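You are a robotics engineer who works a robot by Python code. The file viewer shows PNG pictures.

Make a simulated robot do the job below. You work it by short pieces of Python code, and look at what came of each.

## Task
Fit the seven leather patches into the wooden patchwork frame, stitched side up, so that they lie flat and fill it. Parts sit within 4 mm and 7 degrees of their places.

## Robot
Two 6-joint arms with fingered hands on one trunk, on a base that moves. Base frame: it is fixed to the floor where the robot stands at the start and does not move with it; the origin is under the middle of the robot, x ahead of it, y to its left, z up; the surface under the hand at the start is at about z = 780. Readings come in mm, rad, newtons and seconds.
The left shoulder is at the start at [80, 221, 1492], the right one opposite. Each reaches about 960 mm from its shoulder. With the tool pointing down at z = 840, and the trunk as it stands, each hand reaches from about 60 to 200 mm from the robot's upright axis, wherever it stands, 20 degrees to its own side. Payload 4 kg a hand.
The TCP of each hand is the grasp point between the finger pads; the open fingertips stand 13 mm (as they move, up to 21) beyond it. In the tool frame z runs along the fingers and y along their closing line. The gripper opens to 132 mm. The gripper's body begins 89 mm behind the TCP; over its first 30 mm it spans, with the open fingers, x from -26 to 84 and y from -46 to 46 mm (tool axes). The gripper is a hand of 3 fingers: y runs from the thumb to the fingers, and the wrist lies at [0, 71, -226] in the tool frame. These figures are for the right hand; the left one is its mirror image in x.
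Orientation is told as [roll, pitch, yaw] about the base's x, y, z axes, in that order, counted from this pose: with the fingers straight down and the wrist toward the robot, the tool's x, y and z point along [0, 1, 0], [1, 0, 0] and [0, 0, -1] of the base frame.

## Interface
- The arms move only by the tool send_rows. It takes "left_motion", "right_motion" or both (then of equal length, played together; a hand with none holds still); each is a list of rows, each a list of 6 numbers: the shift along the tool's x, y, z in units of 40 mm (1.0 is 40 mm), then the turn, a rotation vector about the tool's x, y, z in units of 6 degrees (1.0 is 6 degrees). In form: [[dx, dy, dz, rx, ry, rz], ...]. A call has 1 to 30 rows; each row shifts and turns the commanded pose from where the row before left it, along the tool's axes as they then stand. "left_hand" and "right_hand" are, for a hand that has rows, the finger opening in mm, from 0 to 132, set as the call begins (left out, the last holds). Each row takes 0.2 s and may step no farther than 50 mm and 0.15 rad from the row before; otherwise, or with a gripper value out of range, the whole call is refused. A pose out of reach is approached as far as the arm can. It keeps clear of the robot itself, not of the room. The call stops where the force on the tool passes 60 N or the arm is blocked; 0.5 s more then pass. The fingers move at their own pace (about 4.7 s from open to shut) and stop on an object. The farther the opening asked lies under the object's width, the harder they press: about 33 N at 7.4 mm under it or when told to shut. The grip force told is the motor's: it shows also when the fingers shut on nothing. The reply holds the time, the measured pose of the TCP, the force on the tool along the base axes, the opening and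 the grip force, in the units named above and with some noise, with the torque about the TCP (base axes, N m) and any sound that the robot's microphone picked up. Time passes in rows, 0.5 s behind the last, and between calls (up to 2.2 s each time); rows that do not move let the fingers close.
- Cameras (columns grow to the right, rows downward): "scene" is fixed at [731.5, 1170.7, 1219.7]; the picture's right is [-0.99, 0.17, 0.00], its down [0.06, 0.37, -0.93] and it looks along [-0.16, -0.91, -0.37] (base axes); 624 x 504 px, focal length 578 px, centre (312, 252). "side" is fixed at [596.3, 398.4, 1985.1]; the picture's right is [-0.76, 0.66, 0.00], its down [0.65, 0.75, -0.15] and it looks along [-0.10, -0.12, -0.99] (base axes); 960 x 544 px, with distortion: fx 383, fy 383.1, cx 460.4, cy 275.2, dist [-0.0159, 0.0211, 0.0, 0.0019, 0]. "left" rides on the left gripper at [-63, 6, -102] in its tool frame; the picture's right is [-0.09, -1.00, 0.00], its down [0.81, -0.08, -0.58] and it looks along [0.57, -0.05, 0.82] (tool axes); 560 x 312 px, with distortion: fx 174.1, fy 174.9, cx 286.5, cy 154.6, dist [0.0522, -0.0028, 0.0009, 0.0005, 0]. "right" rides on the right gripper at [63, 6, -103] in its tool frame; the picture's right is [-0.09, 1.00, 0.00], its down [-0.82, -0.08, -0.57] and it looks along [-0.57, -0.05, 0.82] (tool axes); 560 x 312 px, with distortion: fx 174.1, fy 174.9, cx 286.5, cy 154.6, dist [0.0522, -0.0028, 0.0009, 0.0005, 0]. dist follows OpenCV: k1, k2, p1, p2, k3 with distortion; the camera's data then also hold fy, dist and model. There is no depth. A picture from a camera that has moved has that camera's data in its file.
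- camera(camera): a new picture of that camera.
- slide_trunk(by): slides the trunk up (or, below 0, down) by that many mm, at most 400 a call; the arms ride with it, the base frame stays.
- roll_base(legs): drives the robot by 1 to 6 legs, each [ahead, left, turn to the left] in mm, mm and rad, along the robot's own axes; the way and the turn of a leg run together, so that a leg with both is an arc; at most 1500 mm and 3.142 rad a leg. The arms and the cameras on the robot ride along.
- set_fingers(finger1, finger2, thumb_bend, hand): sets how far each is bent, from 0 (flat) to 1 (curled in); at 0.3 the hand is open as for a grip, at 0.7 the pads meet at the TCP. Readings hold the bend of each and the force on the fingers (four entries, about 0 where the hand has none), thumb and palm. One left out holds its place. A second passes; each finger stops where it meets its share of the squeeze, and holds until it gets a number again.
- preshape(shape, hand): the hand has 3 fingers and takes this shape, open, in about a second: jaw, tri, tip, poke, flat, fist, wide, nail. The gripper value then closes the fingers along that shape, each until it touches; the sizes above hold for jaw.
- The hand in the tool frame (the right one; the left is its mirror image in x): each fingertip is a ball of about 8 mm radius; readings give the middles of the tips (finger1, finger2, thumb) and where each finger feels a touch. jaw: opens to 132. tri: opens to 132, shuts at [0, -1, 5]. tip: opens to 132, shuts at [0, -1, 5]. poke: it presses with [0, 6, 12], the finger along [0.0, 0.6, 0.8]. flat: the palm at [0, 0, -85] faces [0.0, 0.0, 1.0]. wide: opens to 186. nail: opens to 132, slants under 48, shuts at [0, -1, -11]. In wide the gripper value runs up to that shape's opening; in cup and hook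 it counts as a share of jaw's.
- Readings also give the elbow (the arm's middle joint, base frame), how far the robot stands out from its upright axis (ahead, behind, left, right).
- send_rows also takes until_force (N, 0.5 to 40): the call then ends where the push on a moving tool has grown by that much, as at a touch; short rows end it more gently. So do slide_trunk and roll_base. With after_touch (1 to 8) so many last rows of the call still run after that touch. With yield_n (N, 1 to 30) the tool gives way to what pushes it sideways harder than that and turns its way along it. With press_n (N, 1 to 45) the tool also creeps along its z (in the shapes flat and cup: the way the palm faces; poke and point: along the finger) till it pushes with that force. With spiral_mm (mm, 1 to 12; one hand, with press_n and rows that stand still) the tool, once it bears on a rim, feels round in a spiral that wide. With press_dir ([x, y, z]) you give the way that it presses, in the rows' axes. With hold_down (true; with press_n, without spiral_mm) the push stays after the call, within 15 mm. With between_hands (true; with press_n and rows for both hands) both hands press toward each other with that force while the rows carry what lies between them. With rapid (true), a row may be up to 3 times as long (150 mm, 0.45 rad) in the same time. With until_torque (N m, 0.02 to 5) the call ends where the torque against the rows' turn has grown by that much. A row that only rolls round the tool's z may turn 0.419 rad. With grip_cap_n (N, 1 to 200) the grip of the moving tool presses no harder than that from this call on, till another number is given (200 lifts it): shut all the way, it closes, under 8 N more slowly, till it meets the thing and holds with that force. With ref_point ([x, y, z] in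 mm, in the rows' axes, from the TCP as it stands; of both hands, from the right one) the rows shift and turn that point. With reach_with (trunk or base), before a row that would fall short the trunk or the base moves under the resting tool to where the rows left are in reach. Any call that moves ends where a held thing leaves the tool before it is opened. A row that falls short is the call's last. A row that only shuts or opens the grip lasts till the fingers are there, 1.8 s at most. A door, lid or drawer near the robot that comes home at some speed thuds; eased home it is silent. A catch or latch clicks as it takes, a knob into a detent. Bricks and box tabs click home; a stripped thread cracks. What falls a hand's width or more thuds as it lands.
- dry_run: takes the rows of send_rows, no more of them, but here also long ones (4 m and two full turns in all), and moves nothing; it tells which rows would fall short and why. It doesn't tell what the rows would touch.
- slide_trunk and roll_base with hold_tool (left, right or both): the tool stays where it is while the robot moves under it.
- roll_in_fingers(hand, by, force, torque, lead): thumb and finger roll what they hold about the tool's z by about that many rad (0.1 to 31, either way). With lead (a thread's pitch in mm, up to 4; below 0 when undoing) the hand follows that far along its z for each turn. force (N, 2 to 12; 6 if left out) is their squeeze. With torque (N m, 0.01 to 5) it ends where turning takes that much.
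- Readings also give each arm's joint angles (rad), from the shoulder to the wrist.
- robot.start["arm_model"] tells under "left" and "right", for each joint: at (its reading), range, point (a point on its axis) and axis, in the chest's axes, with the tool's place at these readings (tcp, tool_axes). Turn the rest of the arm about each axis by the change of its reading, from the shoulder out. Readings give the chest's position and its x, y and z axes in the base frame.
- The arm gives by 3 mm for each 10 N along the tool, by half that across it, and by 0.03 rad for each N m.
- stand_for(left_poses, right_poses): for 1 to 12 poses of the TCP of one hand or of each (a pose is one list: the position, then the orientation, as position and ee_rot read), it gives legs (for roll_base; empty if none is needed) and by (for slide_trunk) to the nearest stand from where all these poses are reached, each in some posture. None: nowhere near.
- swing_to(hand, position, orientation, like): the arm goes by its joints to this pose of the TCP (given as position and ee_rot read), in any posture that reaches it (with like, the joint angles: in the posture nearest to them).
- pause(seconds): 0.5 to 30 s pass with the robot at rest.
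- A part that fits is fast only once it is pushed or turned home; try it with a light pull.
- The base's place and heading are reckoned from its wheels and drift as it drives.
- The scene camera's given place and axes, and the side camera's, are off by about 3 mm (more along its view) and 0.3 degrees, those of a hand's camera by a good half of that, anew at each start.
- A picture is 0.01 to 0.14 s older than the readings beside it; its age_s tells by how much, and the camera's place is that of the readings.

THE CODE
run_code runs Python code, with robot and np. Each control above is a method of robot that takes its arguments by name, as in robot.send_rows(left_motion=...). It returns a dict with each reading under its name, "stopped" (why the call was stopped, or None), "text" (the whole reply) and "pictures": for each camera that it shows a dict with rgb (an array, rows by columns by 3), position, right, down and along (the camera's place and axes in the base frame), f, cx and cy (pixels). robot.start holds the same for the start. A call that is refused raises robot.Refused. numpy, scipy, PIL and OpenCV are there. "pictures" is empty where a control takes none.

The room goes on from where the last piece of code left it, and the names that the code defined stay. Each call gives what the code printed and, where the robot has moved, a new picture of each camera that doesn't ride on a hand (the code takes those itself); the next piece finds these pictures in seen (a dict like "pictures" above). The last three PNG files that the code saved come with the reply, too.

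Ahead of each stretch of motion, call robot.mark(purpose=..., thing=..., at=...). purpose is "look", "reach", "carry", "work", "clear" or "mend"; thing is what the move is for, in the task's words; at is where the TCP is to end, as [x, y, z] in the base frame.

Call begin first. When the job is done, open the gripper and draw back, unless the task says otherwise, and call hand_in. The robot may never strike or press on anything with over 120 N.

Request:
begin()

```text
The code runs in /workdir/runs/start0.
time_s: 0.0
left_position: [729.4, 220.8, 1003.7]
left_ee_rot: [0.0, -0.499, -0.001]
left_force: [0.7, 0.0, -0.1]
left_wrist_torque: [-0.04, -0.02, -0.03]
left_opening: 132.2
left_finger_force: 0.1
left_shape: jaw
left_bend: [0.3, 0.3, 0.3]
left_finger forces: [0.0, 0.1, 0.1, 0.0, 0.0, 0.1]
left_fingertips: [[-12.1, 74.5, 5.3], [11.9, 74.1, 5.4], [0.4, -75.7, 4.1]]
left_joint angles: [0.0, 0.641, 0.0, 1.112, 0.0, -1.948, -0.002]
left_elbow: [334.7, 220.2, 1215.7]
right_position: [650.6, -10.2, 1002.2]
right_ee_rot: [-0.001, 0.001, -0.002]
right_force: [-0.2, 0.6, 0.4]
right_wrist_torque: [0.04, -0.04, -0.02]
right_opening: 132.0
right_finger_force: 0.0
right_shape: jaw
right_bend: [0.3, 0.3, 0.3]
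right_finger forces: [0.0, 0.0, 0.0, 0.0, 0.1, 0.0]
right_fingertips: [[11.9, 73.5, 5.1], [-11.7, 73.8, 5.4], [-0.1, -75.2, 4.0]]
right_joint angles: [-0.318, 1.058, 0.0, 0.297, 0.223, -2.016, 0.344]
right_elbow: [410.5, -113.4, 1338.9]
trunk travel left (down, up): [-745.0, 95.0]
robot x, y, heading: [0.6, -2.0, 0.006]
stands out: [807.0, 290.0, 294.0, 310.0]
chest position: [5.7, 0.9, 1492.3]
chest axes: [[1.0, 0.0, -0.0039], [0.0, 1.0, -0.0006], [0.0039, 0.0006, 1.0]]
at 0 s; pictures: scene, side
```

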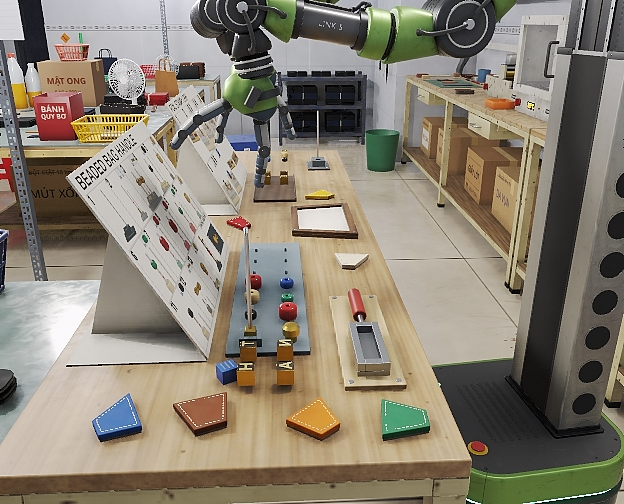

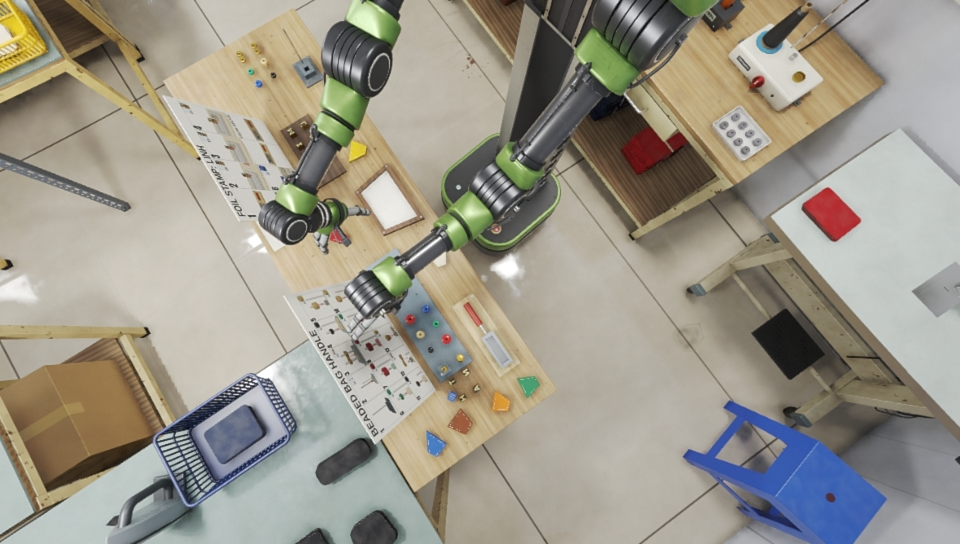

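```python
from PIL import Image
import cv2, json
print(robot.start.keys())
for k,v in robot.start.items():
    if k not in('pictures','text'): print(k,v)
P={}
for c in ['scene','side','left','right']:
    r=robot.camera(camera=c)
    p=r['pictures'][c]; P[c]=p
    print(c,{k:v for k,v in p.items() if k!='rgb'})
def up(im,s,name,box=None):
    if box: im=im[box[1]:box[3],box[0]:box[2]]
    Image.fromarray(cv2.resize(np.ascontiguousarray(im),None,fx=s,fy=s,interpolation=cv2.INTER_CUBIC)).save(name)
up(P['left']['rgb'],3,'l.png');up(P['right']['rgb'],3,'r.png');up(P['scene']['rgb'],3,'s.png')
```

```text
dict_keys(['stopped', 'text', 'time_s', 'left_position', 'left_ee_rot', 'left_force', 'left_wrist_torque', 'left_opening', 'left_finger_force', 'left_shape', 'left_bend', 'left_finger forces', 'left_fingertips', 'left_joint angles', 'left_elbow', 'right_position', 'right_ee_rot', 'right_force', 'right_wrist_torque', 'right_opening', 'right_finger_force', 'right_shape', 'right_bend', 'right_finger forces', 'right_fingertips', 'right_joint angles', 'right_elbow', 'trunk travel left (down, up)', 'robot x, y, heading', 'stands out', 'chest position', 'chest axes', 'pictures', 'arm_model'])
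stopped None
time_s 0.0
left_position [729.4, 220.8, 1003.7]
left_ee_rot [0.0, -0.499, -0.001]
left_force [0.7, 0.0, -0.1]
left_wrist_torque [-0.04, -0.02, -0.03]
left_opening 132.2
left_finger_force 0.1
left_shape jaw
left_bend [0.3, 0.3, 0.3]
left_finger forces [0.0, 0.1, 0.1, 0.0, 0.0, 0.1]
left_fingertips [[-12.1, 74.5, 5.3], [11.9, 74.1, 5.4], [0.4, -75.7, 4.1]]
left_joint angles [0.0, 0.641, 0.0, 1.112, 0.0, -1.948, -0.002]
left_elbow [334.7, 220.2, 1215.7]
right_position [650.6, -10.2, 1002.2]
right_ee_rot [-0.001, 0.001, -0.002]
right_force [-0.2, 0.6, 0.4]
right_wrist_torque [0.04, -0.04, -0.02]
right_opening 132.0
right_finger_force 0.0
right_shape jaw
right_bend [0.3, 0.3, 0.3]
right_finger forces [0.0, 0.0, 0.0, 0.0, 0.1, 0.0]
right_fingertips [[11.9, 73.5, 5.1], [-11.7, 73.8, 5.4], [-0.1, -75.2, 4.0]]
right_joint angles [-0.318, 1.058, 0.0, 0.297, 0.223, -2.016, 0.344]
right_elbow [410.5, -113.4, 1338.9]
trunk travel left (down, up) [-745.0, 95.0]
robot x, y, heading [0.6, -2.0, 0.006]
stands out [807.0, 290.0, 294.0, 310.0]
chest position [5.7, 0.9, 1492.3]
chest axes [[1.0, 0.0, -0.0039], [0.0, 1.0, -0.0006], [0.0039, 0.0006, 1.0]]
arm_model {'left': {'at': [-0.00017, 0.64071, 0.0, 1.11125, -0.00052, -1.94744, -0.00122], 'range': [[-1.8675, 1.8675], [-1.15192, 2.16421], [0.0, 0.0], [0.03491, 2.56563], [-2.86234, 2.86234], [-2.00713, 2.00713], [-3.00197, 3.00197]], 'point': [[73.8, 219.8, 104.2], [74.2, 219.9, 0.6], [141.8, 219.9, -89.4], [329.9, 220.0, -276.4], [444.4, 220.0, -293.5], [673.0, 220.0, -250.8], [659.7, 220.1, -319.5]], 'axis': [[-0.0039, -0.0006, 1.0], [-0.0001, -1.0, -0.0006], [0.0, 0.0, 0.0], [-0.0001, -1.0, -0.0006], [-0.9829, 0.0002, -0.184], [0.0, -1.0, -0.0012], [0.1904, -0.0012, 0.9817]], 'slides': [False, False, False, False, False, False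, False], 'tcp': [720.7, 220.2, -482.3], 'tool_axes': [[0.0011, 1.0, 0.001], [0.8744, -0.0015, 0.4852], [0.4852, 0.0003, -0.8744]]}, 'right': {'at': [-0.31765, 1.05767, 0.0, 0.29636, 0.2234, -2.01498, 0.34453], 'range': [[-1.8675, 1.8675], [-1.15192, 2.16421], [0.0, 0.0], [0.03491, 2.56563], [-2.86234, 2.86234], [-2.00713, 2.00713], [-3.00197, 3.00197]], 'point': [[73.8, -221.8, 103.9], [74.2, -221.8, 0.3], [167.5, -191.1, -54.5], [402.9, -113.8, -149.4], [496.9, -82.9, -209.6], [712.8, -12.0, -258.7], [668.2, -12.0, -312.6]], 'axis': [[0.0039, 0.0006, -1.0], [0.3123, -0.95, 0.0006], [0.0, 0.0, 0.0], [0.3123, -0.95, 0.0006], [0.9286, 0.3052, -0.2113], [0.2602, -0.9411, -0.2159], [-0.6381, 0.0002, -0.7699]], 'slides': [False, False, False, False, False, False, False], 'tcp': [643.5, -11.9, -484.8], 'tool_axes': [[-0.0001, 1.0, 0.0004], [1.0, 0.0001, 0.0061], [0.0061, 0.0004, -1.0]]}}
scene {'position': array([ 731.5, 1170.7, 1219.7]), 'right': array([-0.9856,  0.1694,  0.    ]), 'down': array([ 0.0634,  0.369 , -0.9273]), 'along': array([-0.1571, -0.9139, -0.3744]), 'f': 577.7, 'cx': 312.0, 'cy': 252.0, 'age_s': 0.087}
side {'position': array([ 596.3,  398.4, 1985.1]), 'right': array([-0.7553,  0.6554,  0.    ]), 'down': array([ 0.6475,  0.7462, -0.1548]), 'along': array([-0.1014, -0.1169, -0.988 ]), 'f': 383.0, 'cx': 460.4, 'cy': 275.2, 'fy': 383.1, 'dist': array([-0.0159,  0.0211,  0.    ,  0.0019,  0.    ]), 'model': 'radial', 'age_s': 0.087}
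left {'position': array([ 683.3,  158.9, 1097.1]), 'right': array([-0.8755, -0.0929, -0.4743]), 'down': array([-0.3398,  0.816 ,  0.4676]), 'along': array([ 0.3436,  0.5705, -0.746 ]), 'f': 174.1, 'cx': 286.5, 'cy': 154.6, 'fy': 174.9, 'dist': array([ 0.0522, -0.0028,  0.0009,  0.0005,  0.    ]), 'model': 'radial', 'age_s': 0.074}
right {'position': array([ 657.8,   52.5, 1105.1]), 'right': array([ 9.957e-01, -9.220e-02, -4.000e-04]), 'down': array([-0.0751, -0.8134,  0.5768]), 'along': array([-0.0535, -0.5743, -0.8169]), 'f': 174.1, 'cx': 286.5, 'cy': 154.6, 'fy': 174.9, 'dist': array([ 0.0522, -0.0028,  0.0009,  0.0005,  0.    ]), 'model': 'radial', 'age_s': 0.071}
at 0 s; pictures: l.png, r.png, s.png
```

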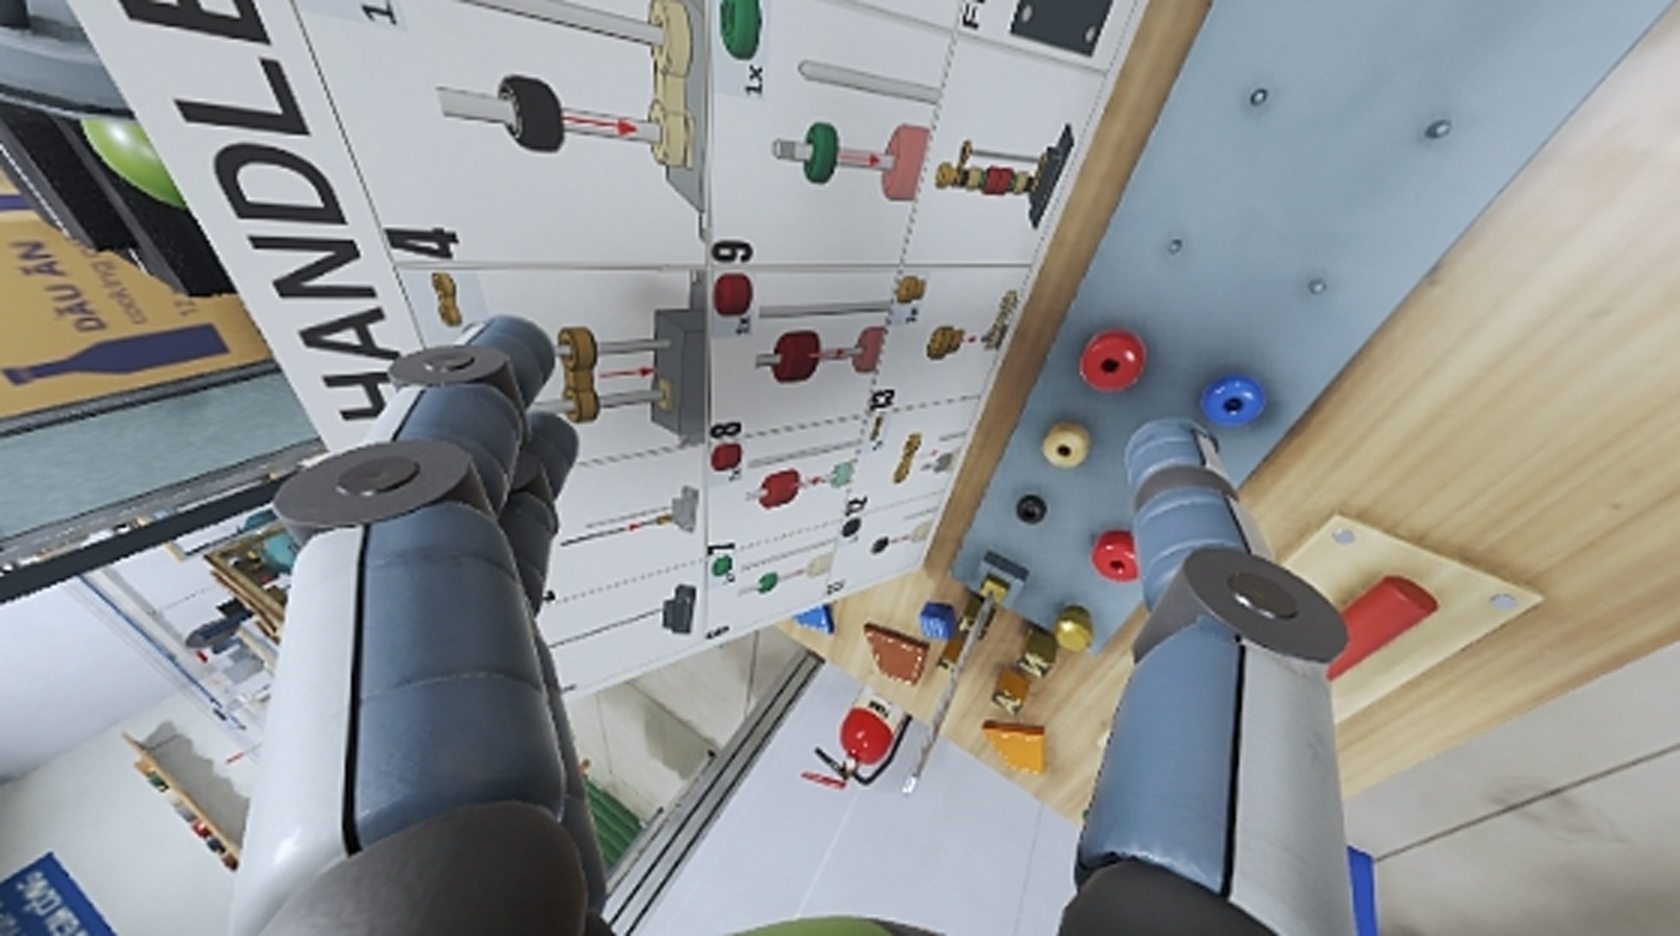

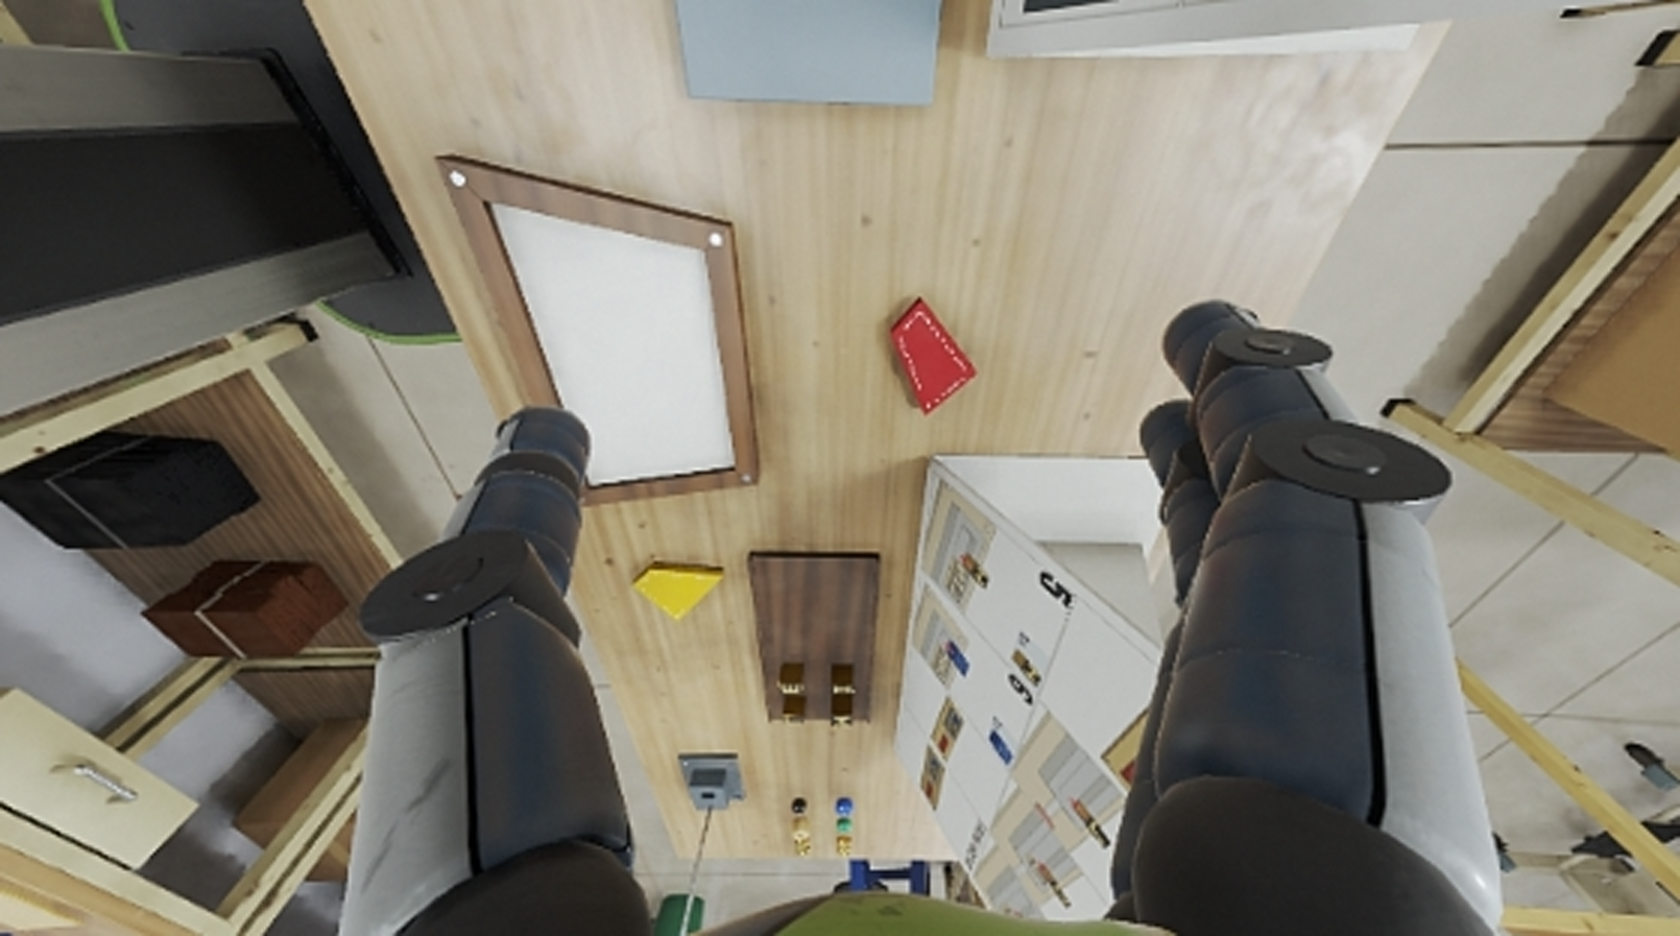

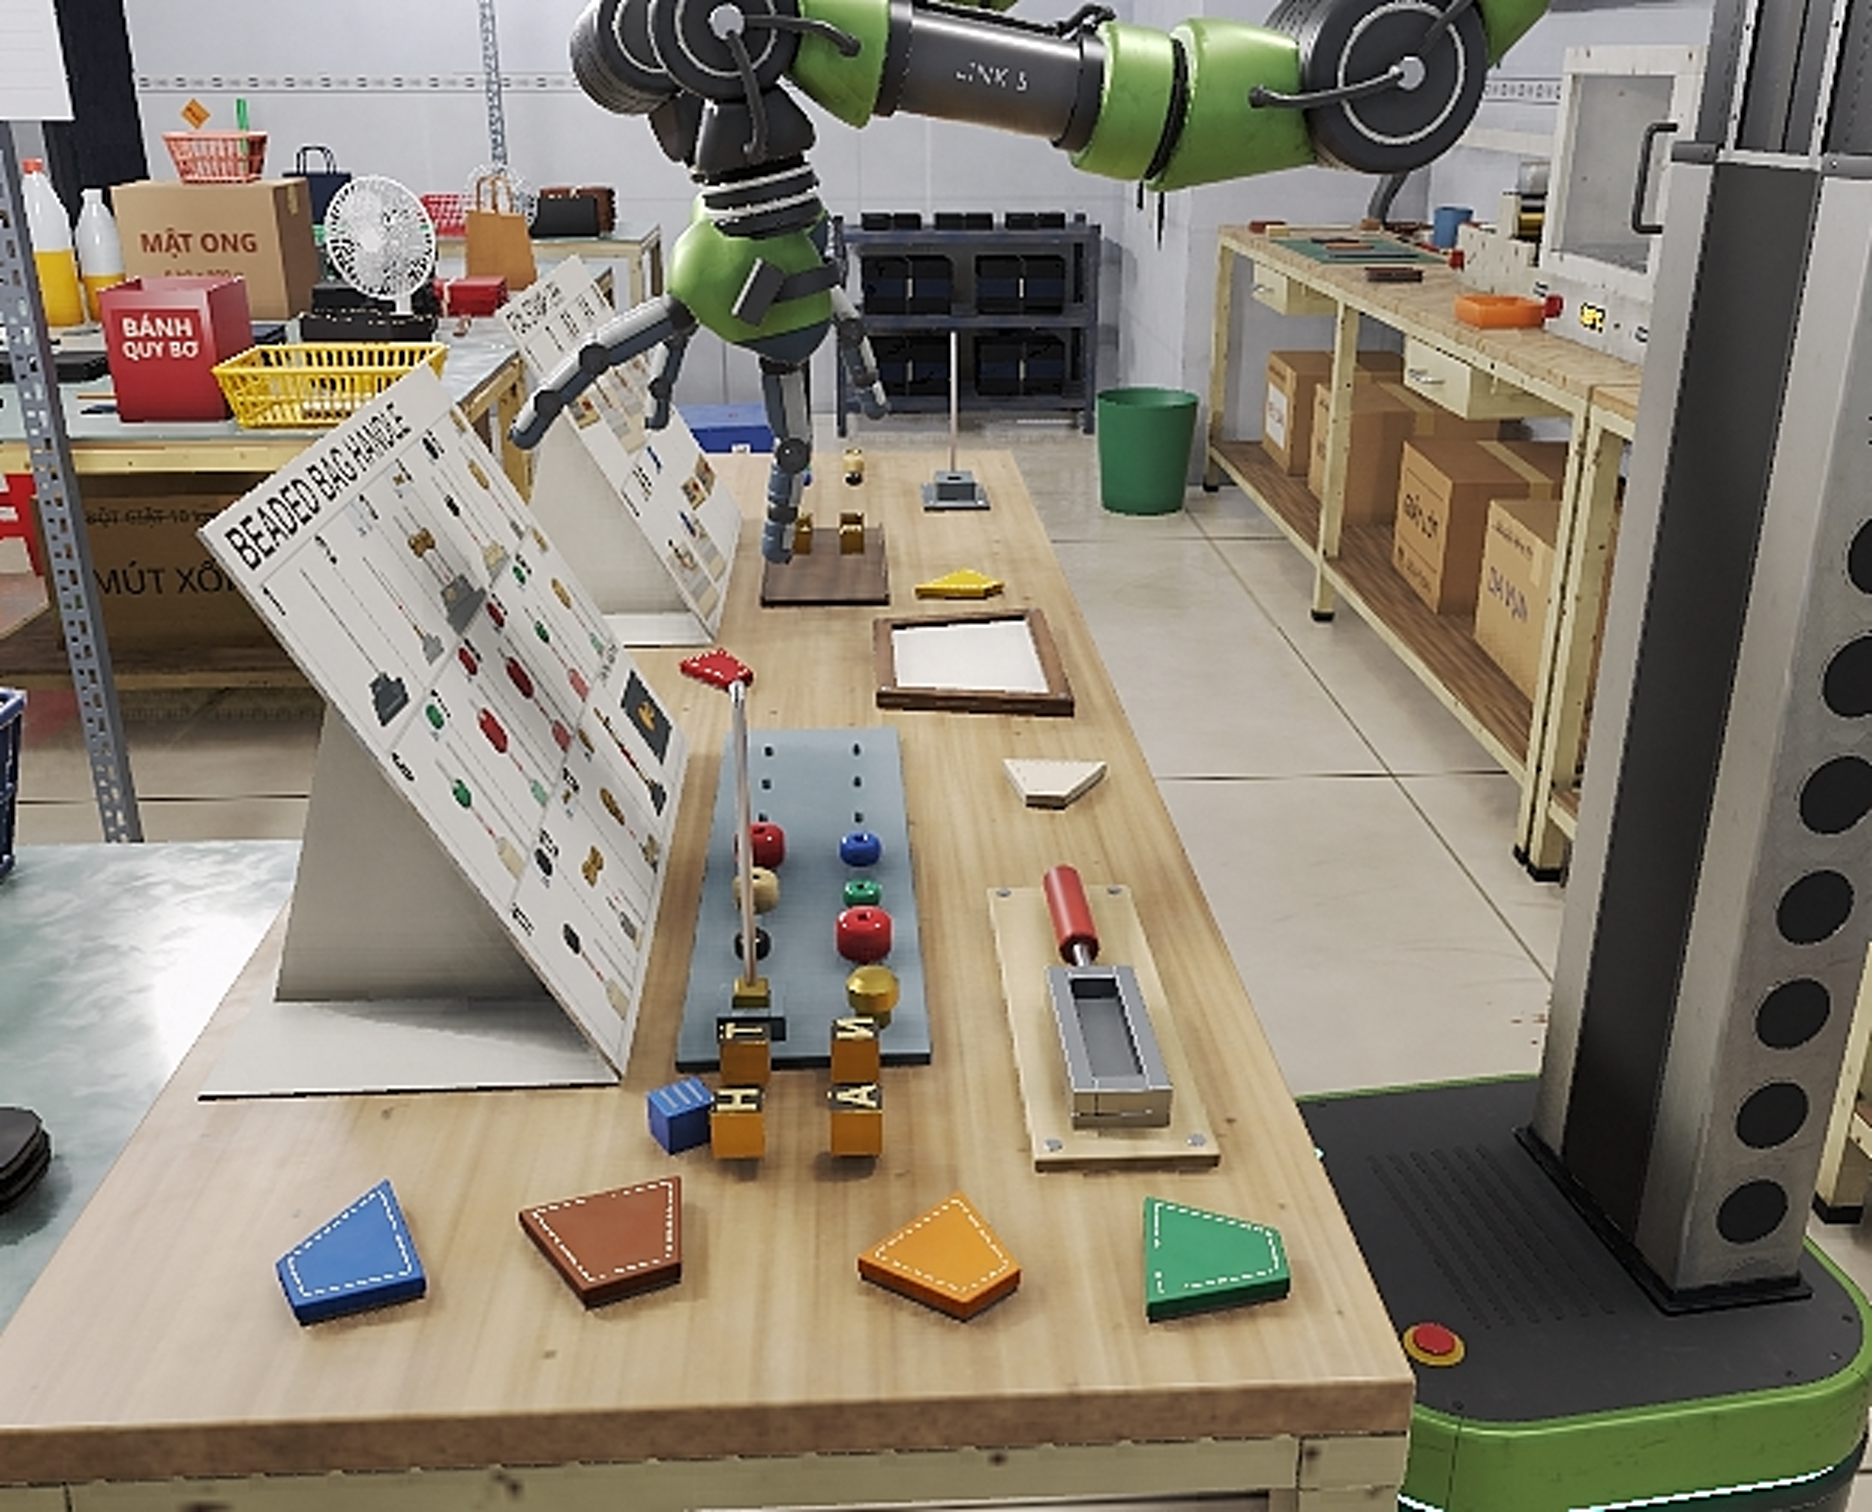

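```python
def grab(c,n=8):
    ps=[robot.camera(camera=c)['pictures'][c] for i in range(n)]
    p=dict(ps[-1]); p['rgb']=np.mean([q['rgb'].astype(np.float32) for q in ps],0)
    for k in('position','right','down','along'): p[k]=np.mean([np.array(q[k],float) for q in ps],0)
    p['sd']=float(np.std([q['rgb'].astype(np.float32) for q in ps],0).mean())
    return p
def camR(p):
    M=np.array([p['right'],p['down'],p['along']],float)
    u,s,vt=np.linalg.svd(M); return u@vt
def proj(p,X):
    X=np.asarray(X,float); q=(X-p['position'])@camR(p).T
    x=q[...,0]/q[...,2]; y=q[...,1]/q[...,2]
    if 'dist' in p:
        k1,k2,p1,p2,k3=p['dist']; r2=x*x+y*y; d=1+k1*r2+k2*r2*r2+k3*r2**3
        x,y=x*d+2*p1*x*y+p2*(r2+2*x*x), y*d+p1*(r2+2*y*y)+2*p2*x*y
    return np.stack([p['f']*x+p['cx'],p.get('fy',p['f'])*y+p['cy']],-1)
def ray(p,uv):
    uv=np.asarray(uv,float); xd=(uv[...,0]-p['cx'])/p['f']; yd=(uv[...,1]-p['cy'])/p.get('fy',p['f'])
    x,y=xd.copy(),yd.copy()
    if 'dist' in p:
        k1,k2,p1,p2,k3=p['dist']
        for i in range(30):
            r2=x*x+y*y; d=1+k1*r2+k2*r2*r2+k3*r2**3
            x,y=(xd-2*p1*x*y-p2*(r2+2*x*x))/d,(yd-p1*(r2+2*y*y)-2*p2*x*y)/d
    return np.stack([x,y,np.ones_like(x)],-1)@camR(p)
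def unproj(p,uv,z):
    d=ray(p,uv); t=(z-p['position'][2])/d[...,2]
    return p['position']+d*np.asarray(t)[...,None]
def ortho(p,x0,x1,y0,y1,z,s):
    # picture: up = +x, left = +y
    xs=x1-np.arange(int((x1-x0)*s))/s; ys=y1-np.arange(int((y1-y0)*s))/s
    X,Y=np.meshgrid(xs,ys,indexing='ij')
    uv=proj(p,np.stack([X,Y,np.full_like(X,z)],-1)).astype(np.float32)
    return np.clip(cv2.remap(p['rgb'].astype(np.float32),uv[...,0],uv[...,1],cv2.INTER_CUBIC),0,255).astype(np.uint8)
def grid(im,x0,x1,y0,y1,s,st=50):
    im=im.copy()
    for x in np.arange(np.ceil(x0/st)*st,x1,st):
        r=int((x1-x)*s); cv2.line(im,(0,r),(12,r),(0,0,0),1); cv2.putText(im,str(int(x)),(14,r+4),0,0.4,(255,0,255),1)
        for y in np.arange(np.ceil(y0/st)*st,y1,st):
            c=int((y1-y)*s); cv2.drawMarker(im,(c,r),(255,0,255),0,5,1)
    for y in np.arange(np.ceil(y0/st)*st,y1,st):
        c=int((y1-y)*s); cv2.putText(im,str(int(y)),(c-10,12),0,0.4,(255,0,255),1)
    return im
def up(im,s,name=None,box=None):
    if box: im=im[box[1]:box[3],box[0]:box[2]]
    o=np.clip(cv2.resize(np.ascontiguousarray(im).astype(np.float32),None,fx=s,fy=s,interpolation=cv2.INTER_CUBIC),0,255).astype(np.uint8)
    if name: Image.fromarray(o).save(name)
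    return o
A={c:grab(c,12) for c in ['scene','side','left','right']}
for c in A: print(c,A[c]['sd'],A[c]['position'])
b=(300,950,-750,800)
Image.fromarray(grid(ortho(A['side'],*b,785,1.2),*b,1.2)).save('o1.png')
up(A['scene']['rgb'],5,'o2.png',(80,370,450,460))
b=(350,750,-300,250)
Image.fromarray(grid(ortho(A['right'],*b,790,3),*b,3)).save('o3.png')
```

```text
scene 0.7122400999069214 [ 731.5 1170.7 1219.7]
side 0.7244889140129089 [ 596.3  398.4 1985.1]
left 5.630196571350098 [ 683.3  158.9 1097.1]
right 4.614345550537109 [ 657.8   52.5 1105.1]
at 0 s; pictures: o1.png, o2.png, o3.png
```

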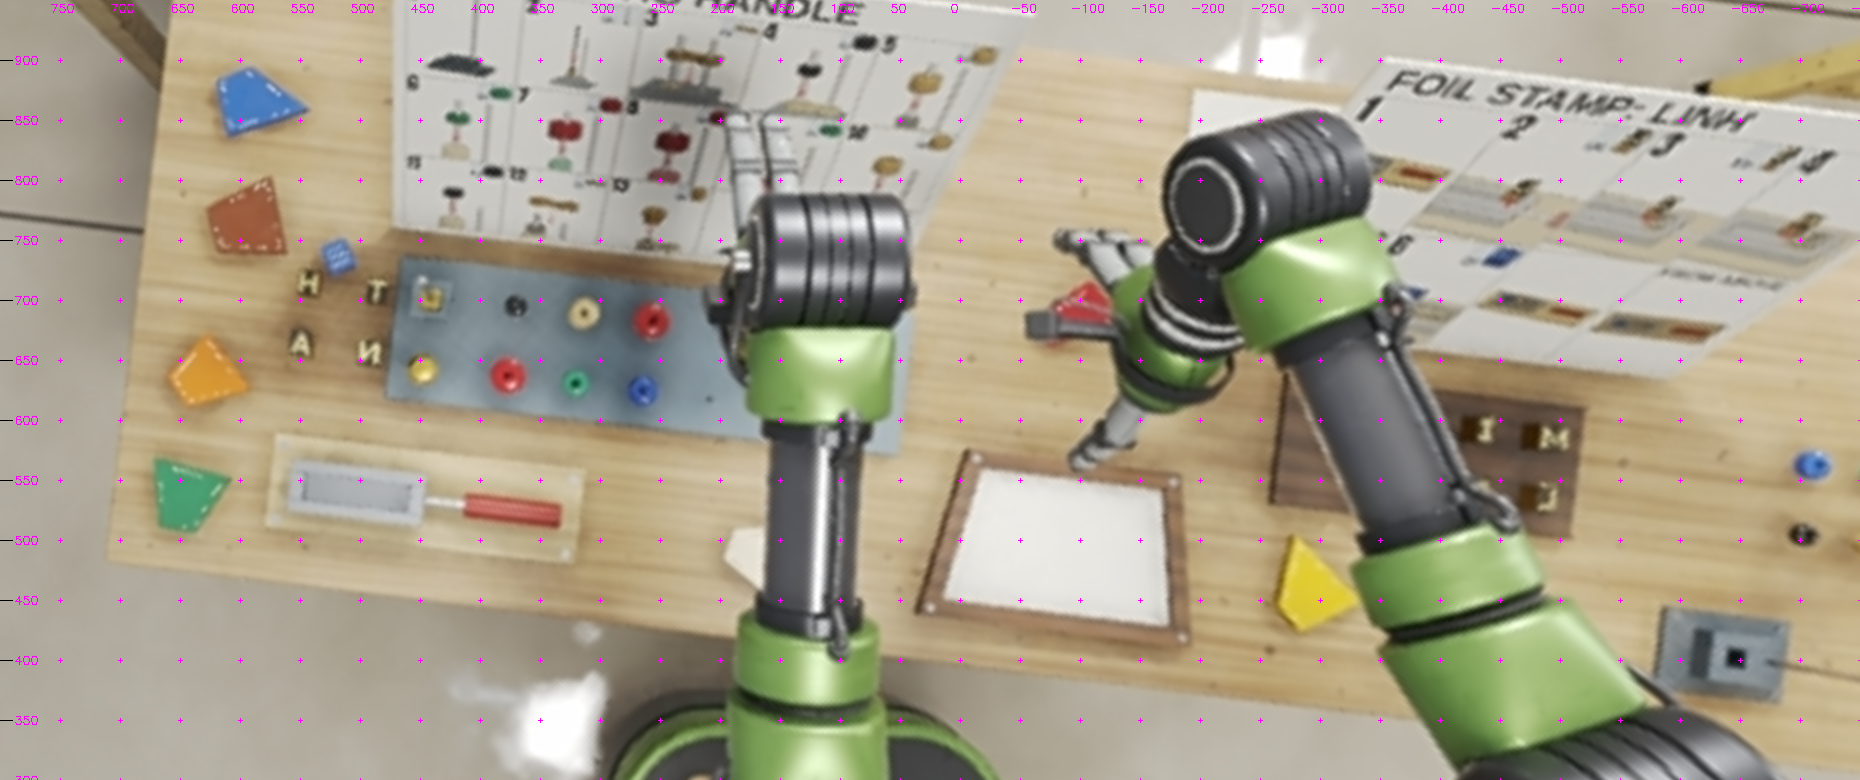

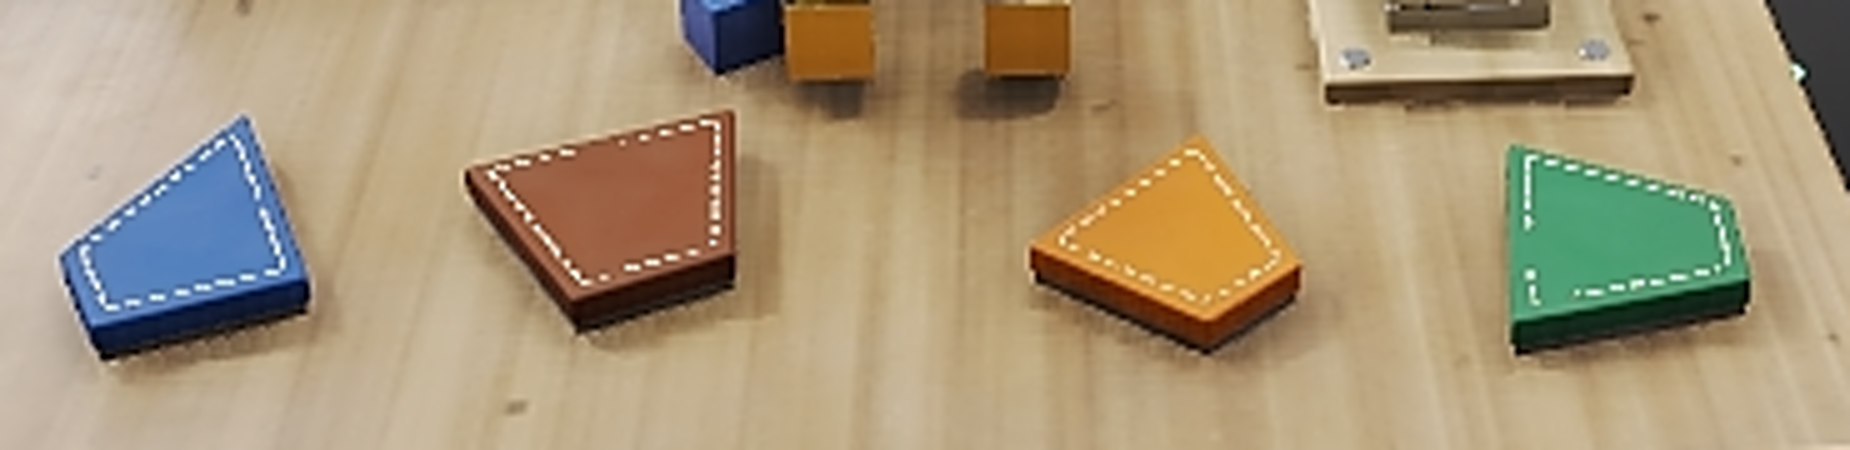

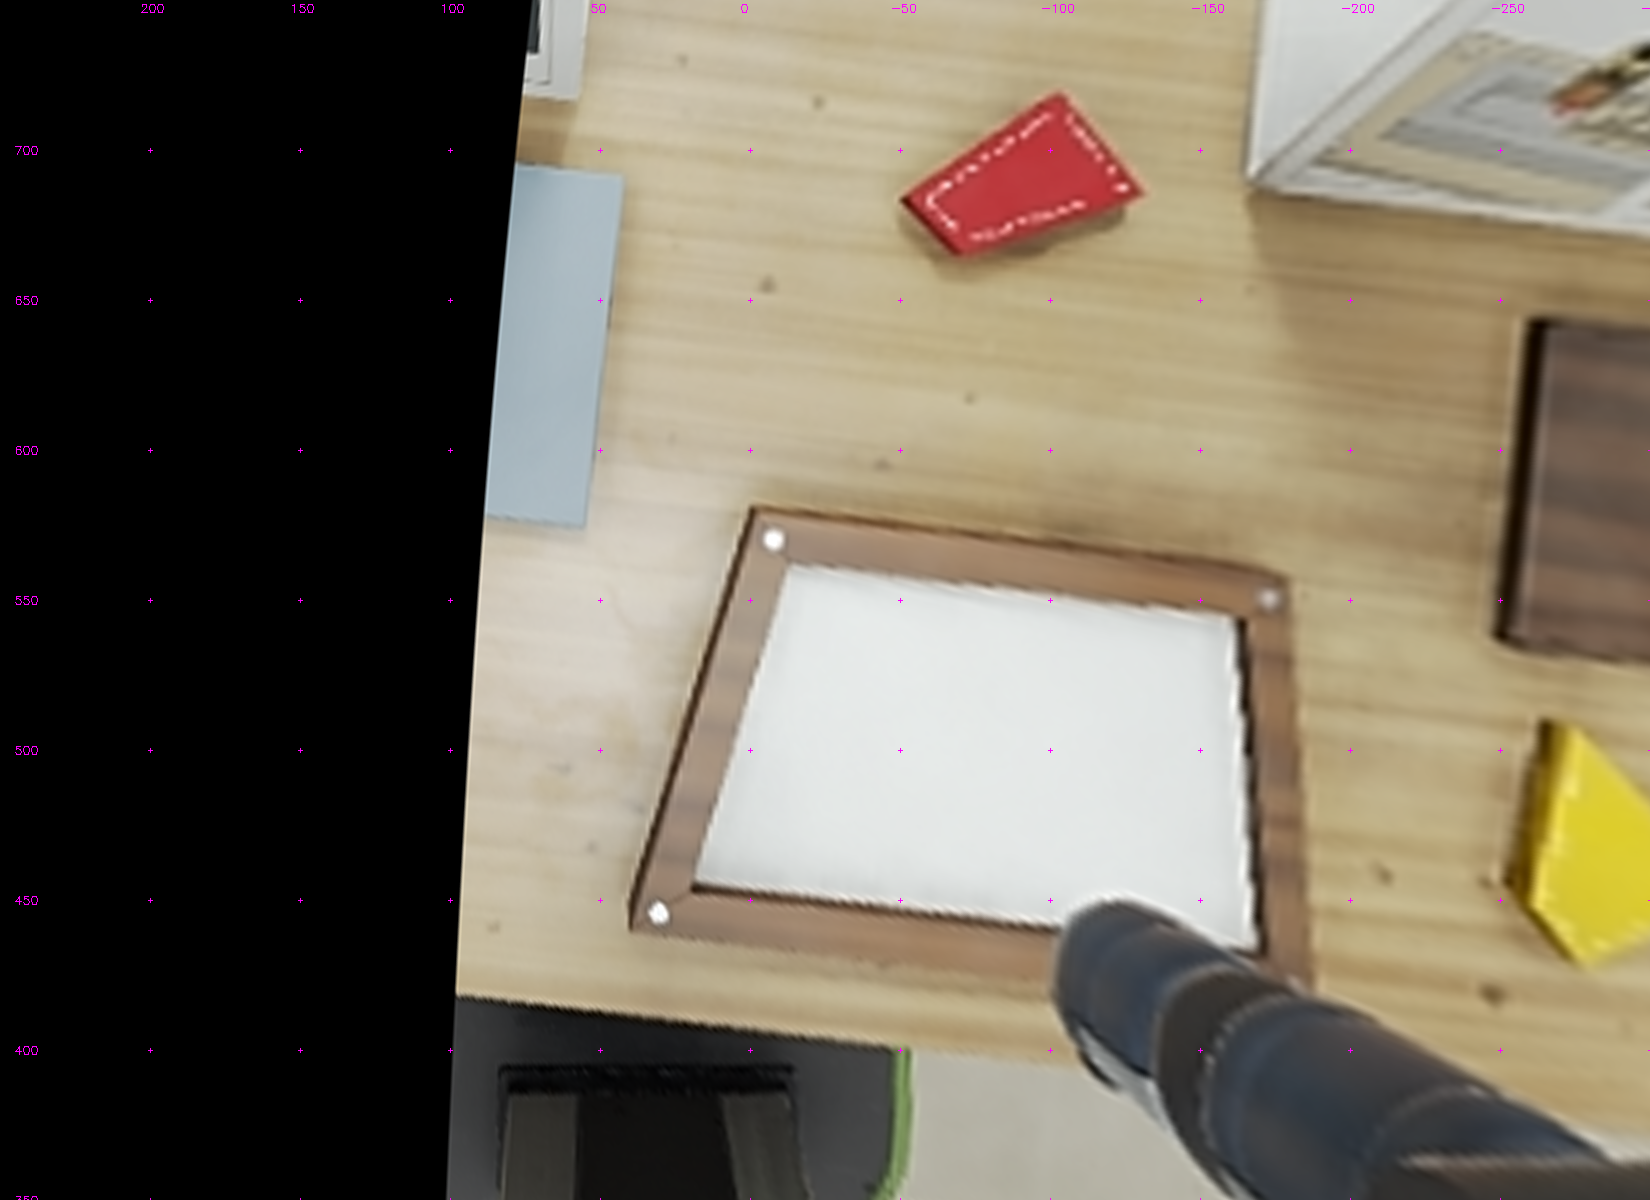

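```python
up(A['scene']['rgb'],11,'o1.png',(220,180,380,280))
up(A['right']['rgb'],8,'o2.png',(135,40,340,215))
b=(480,930,510,720)
im=[grid(ortho(A[c],*b,790,3.5),*b,3.5) for c in('scene','side')]
Image.fromarray(np.hstack(im)).save('o3.png')
```

```text
at 0 s; pictures: o1.png, o2.png, o3.png
```

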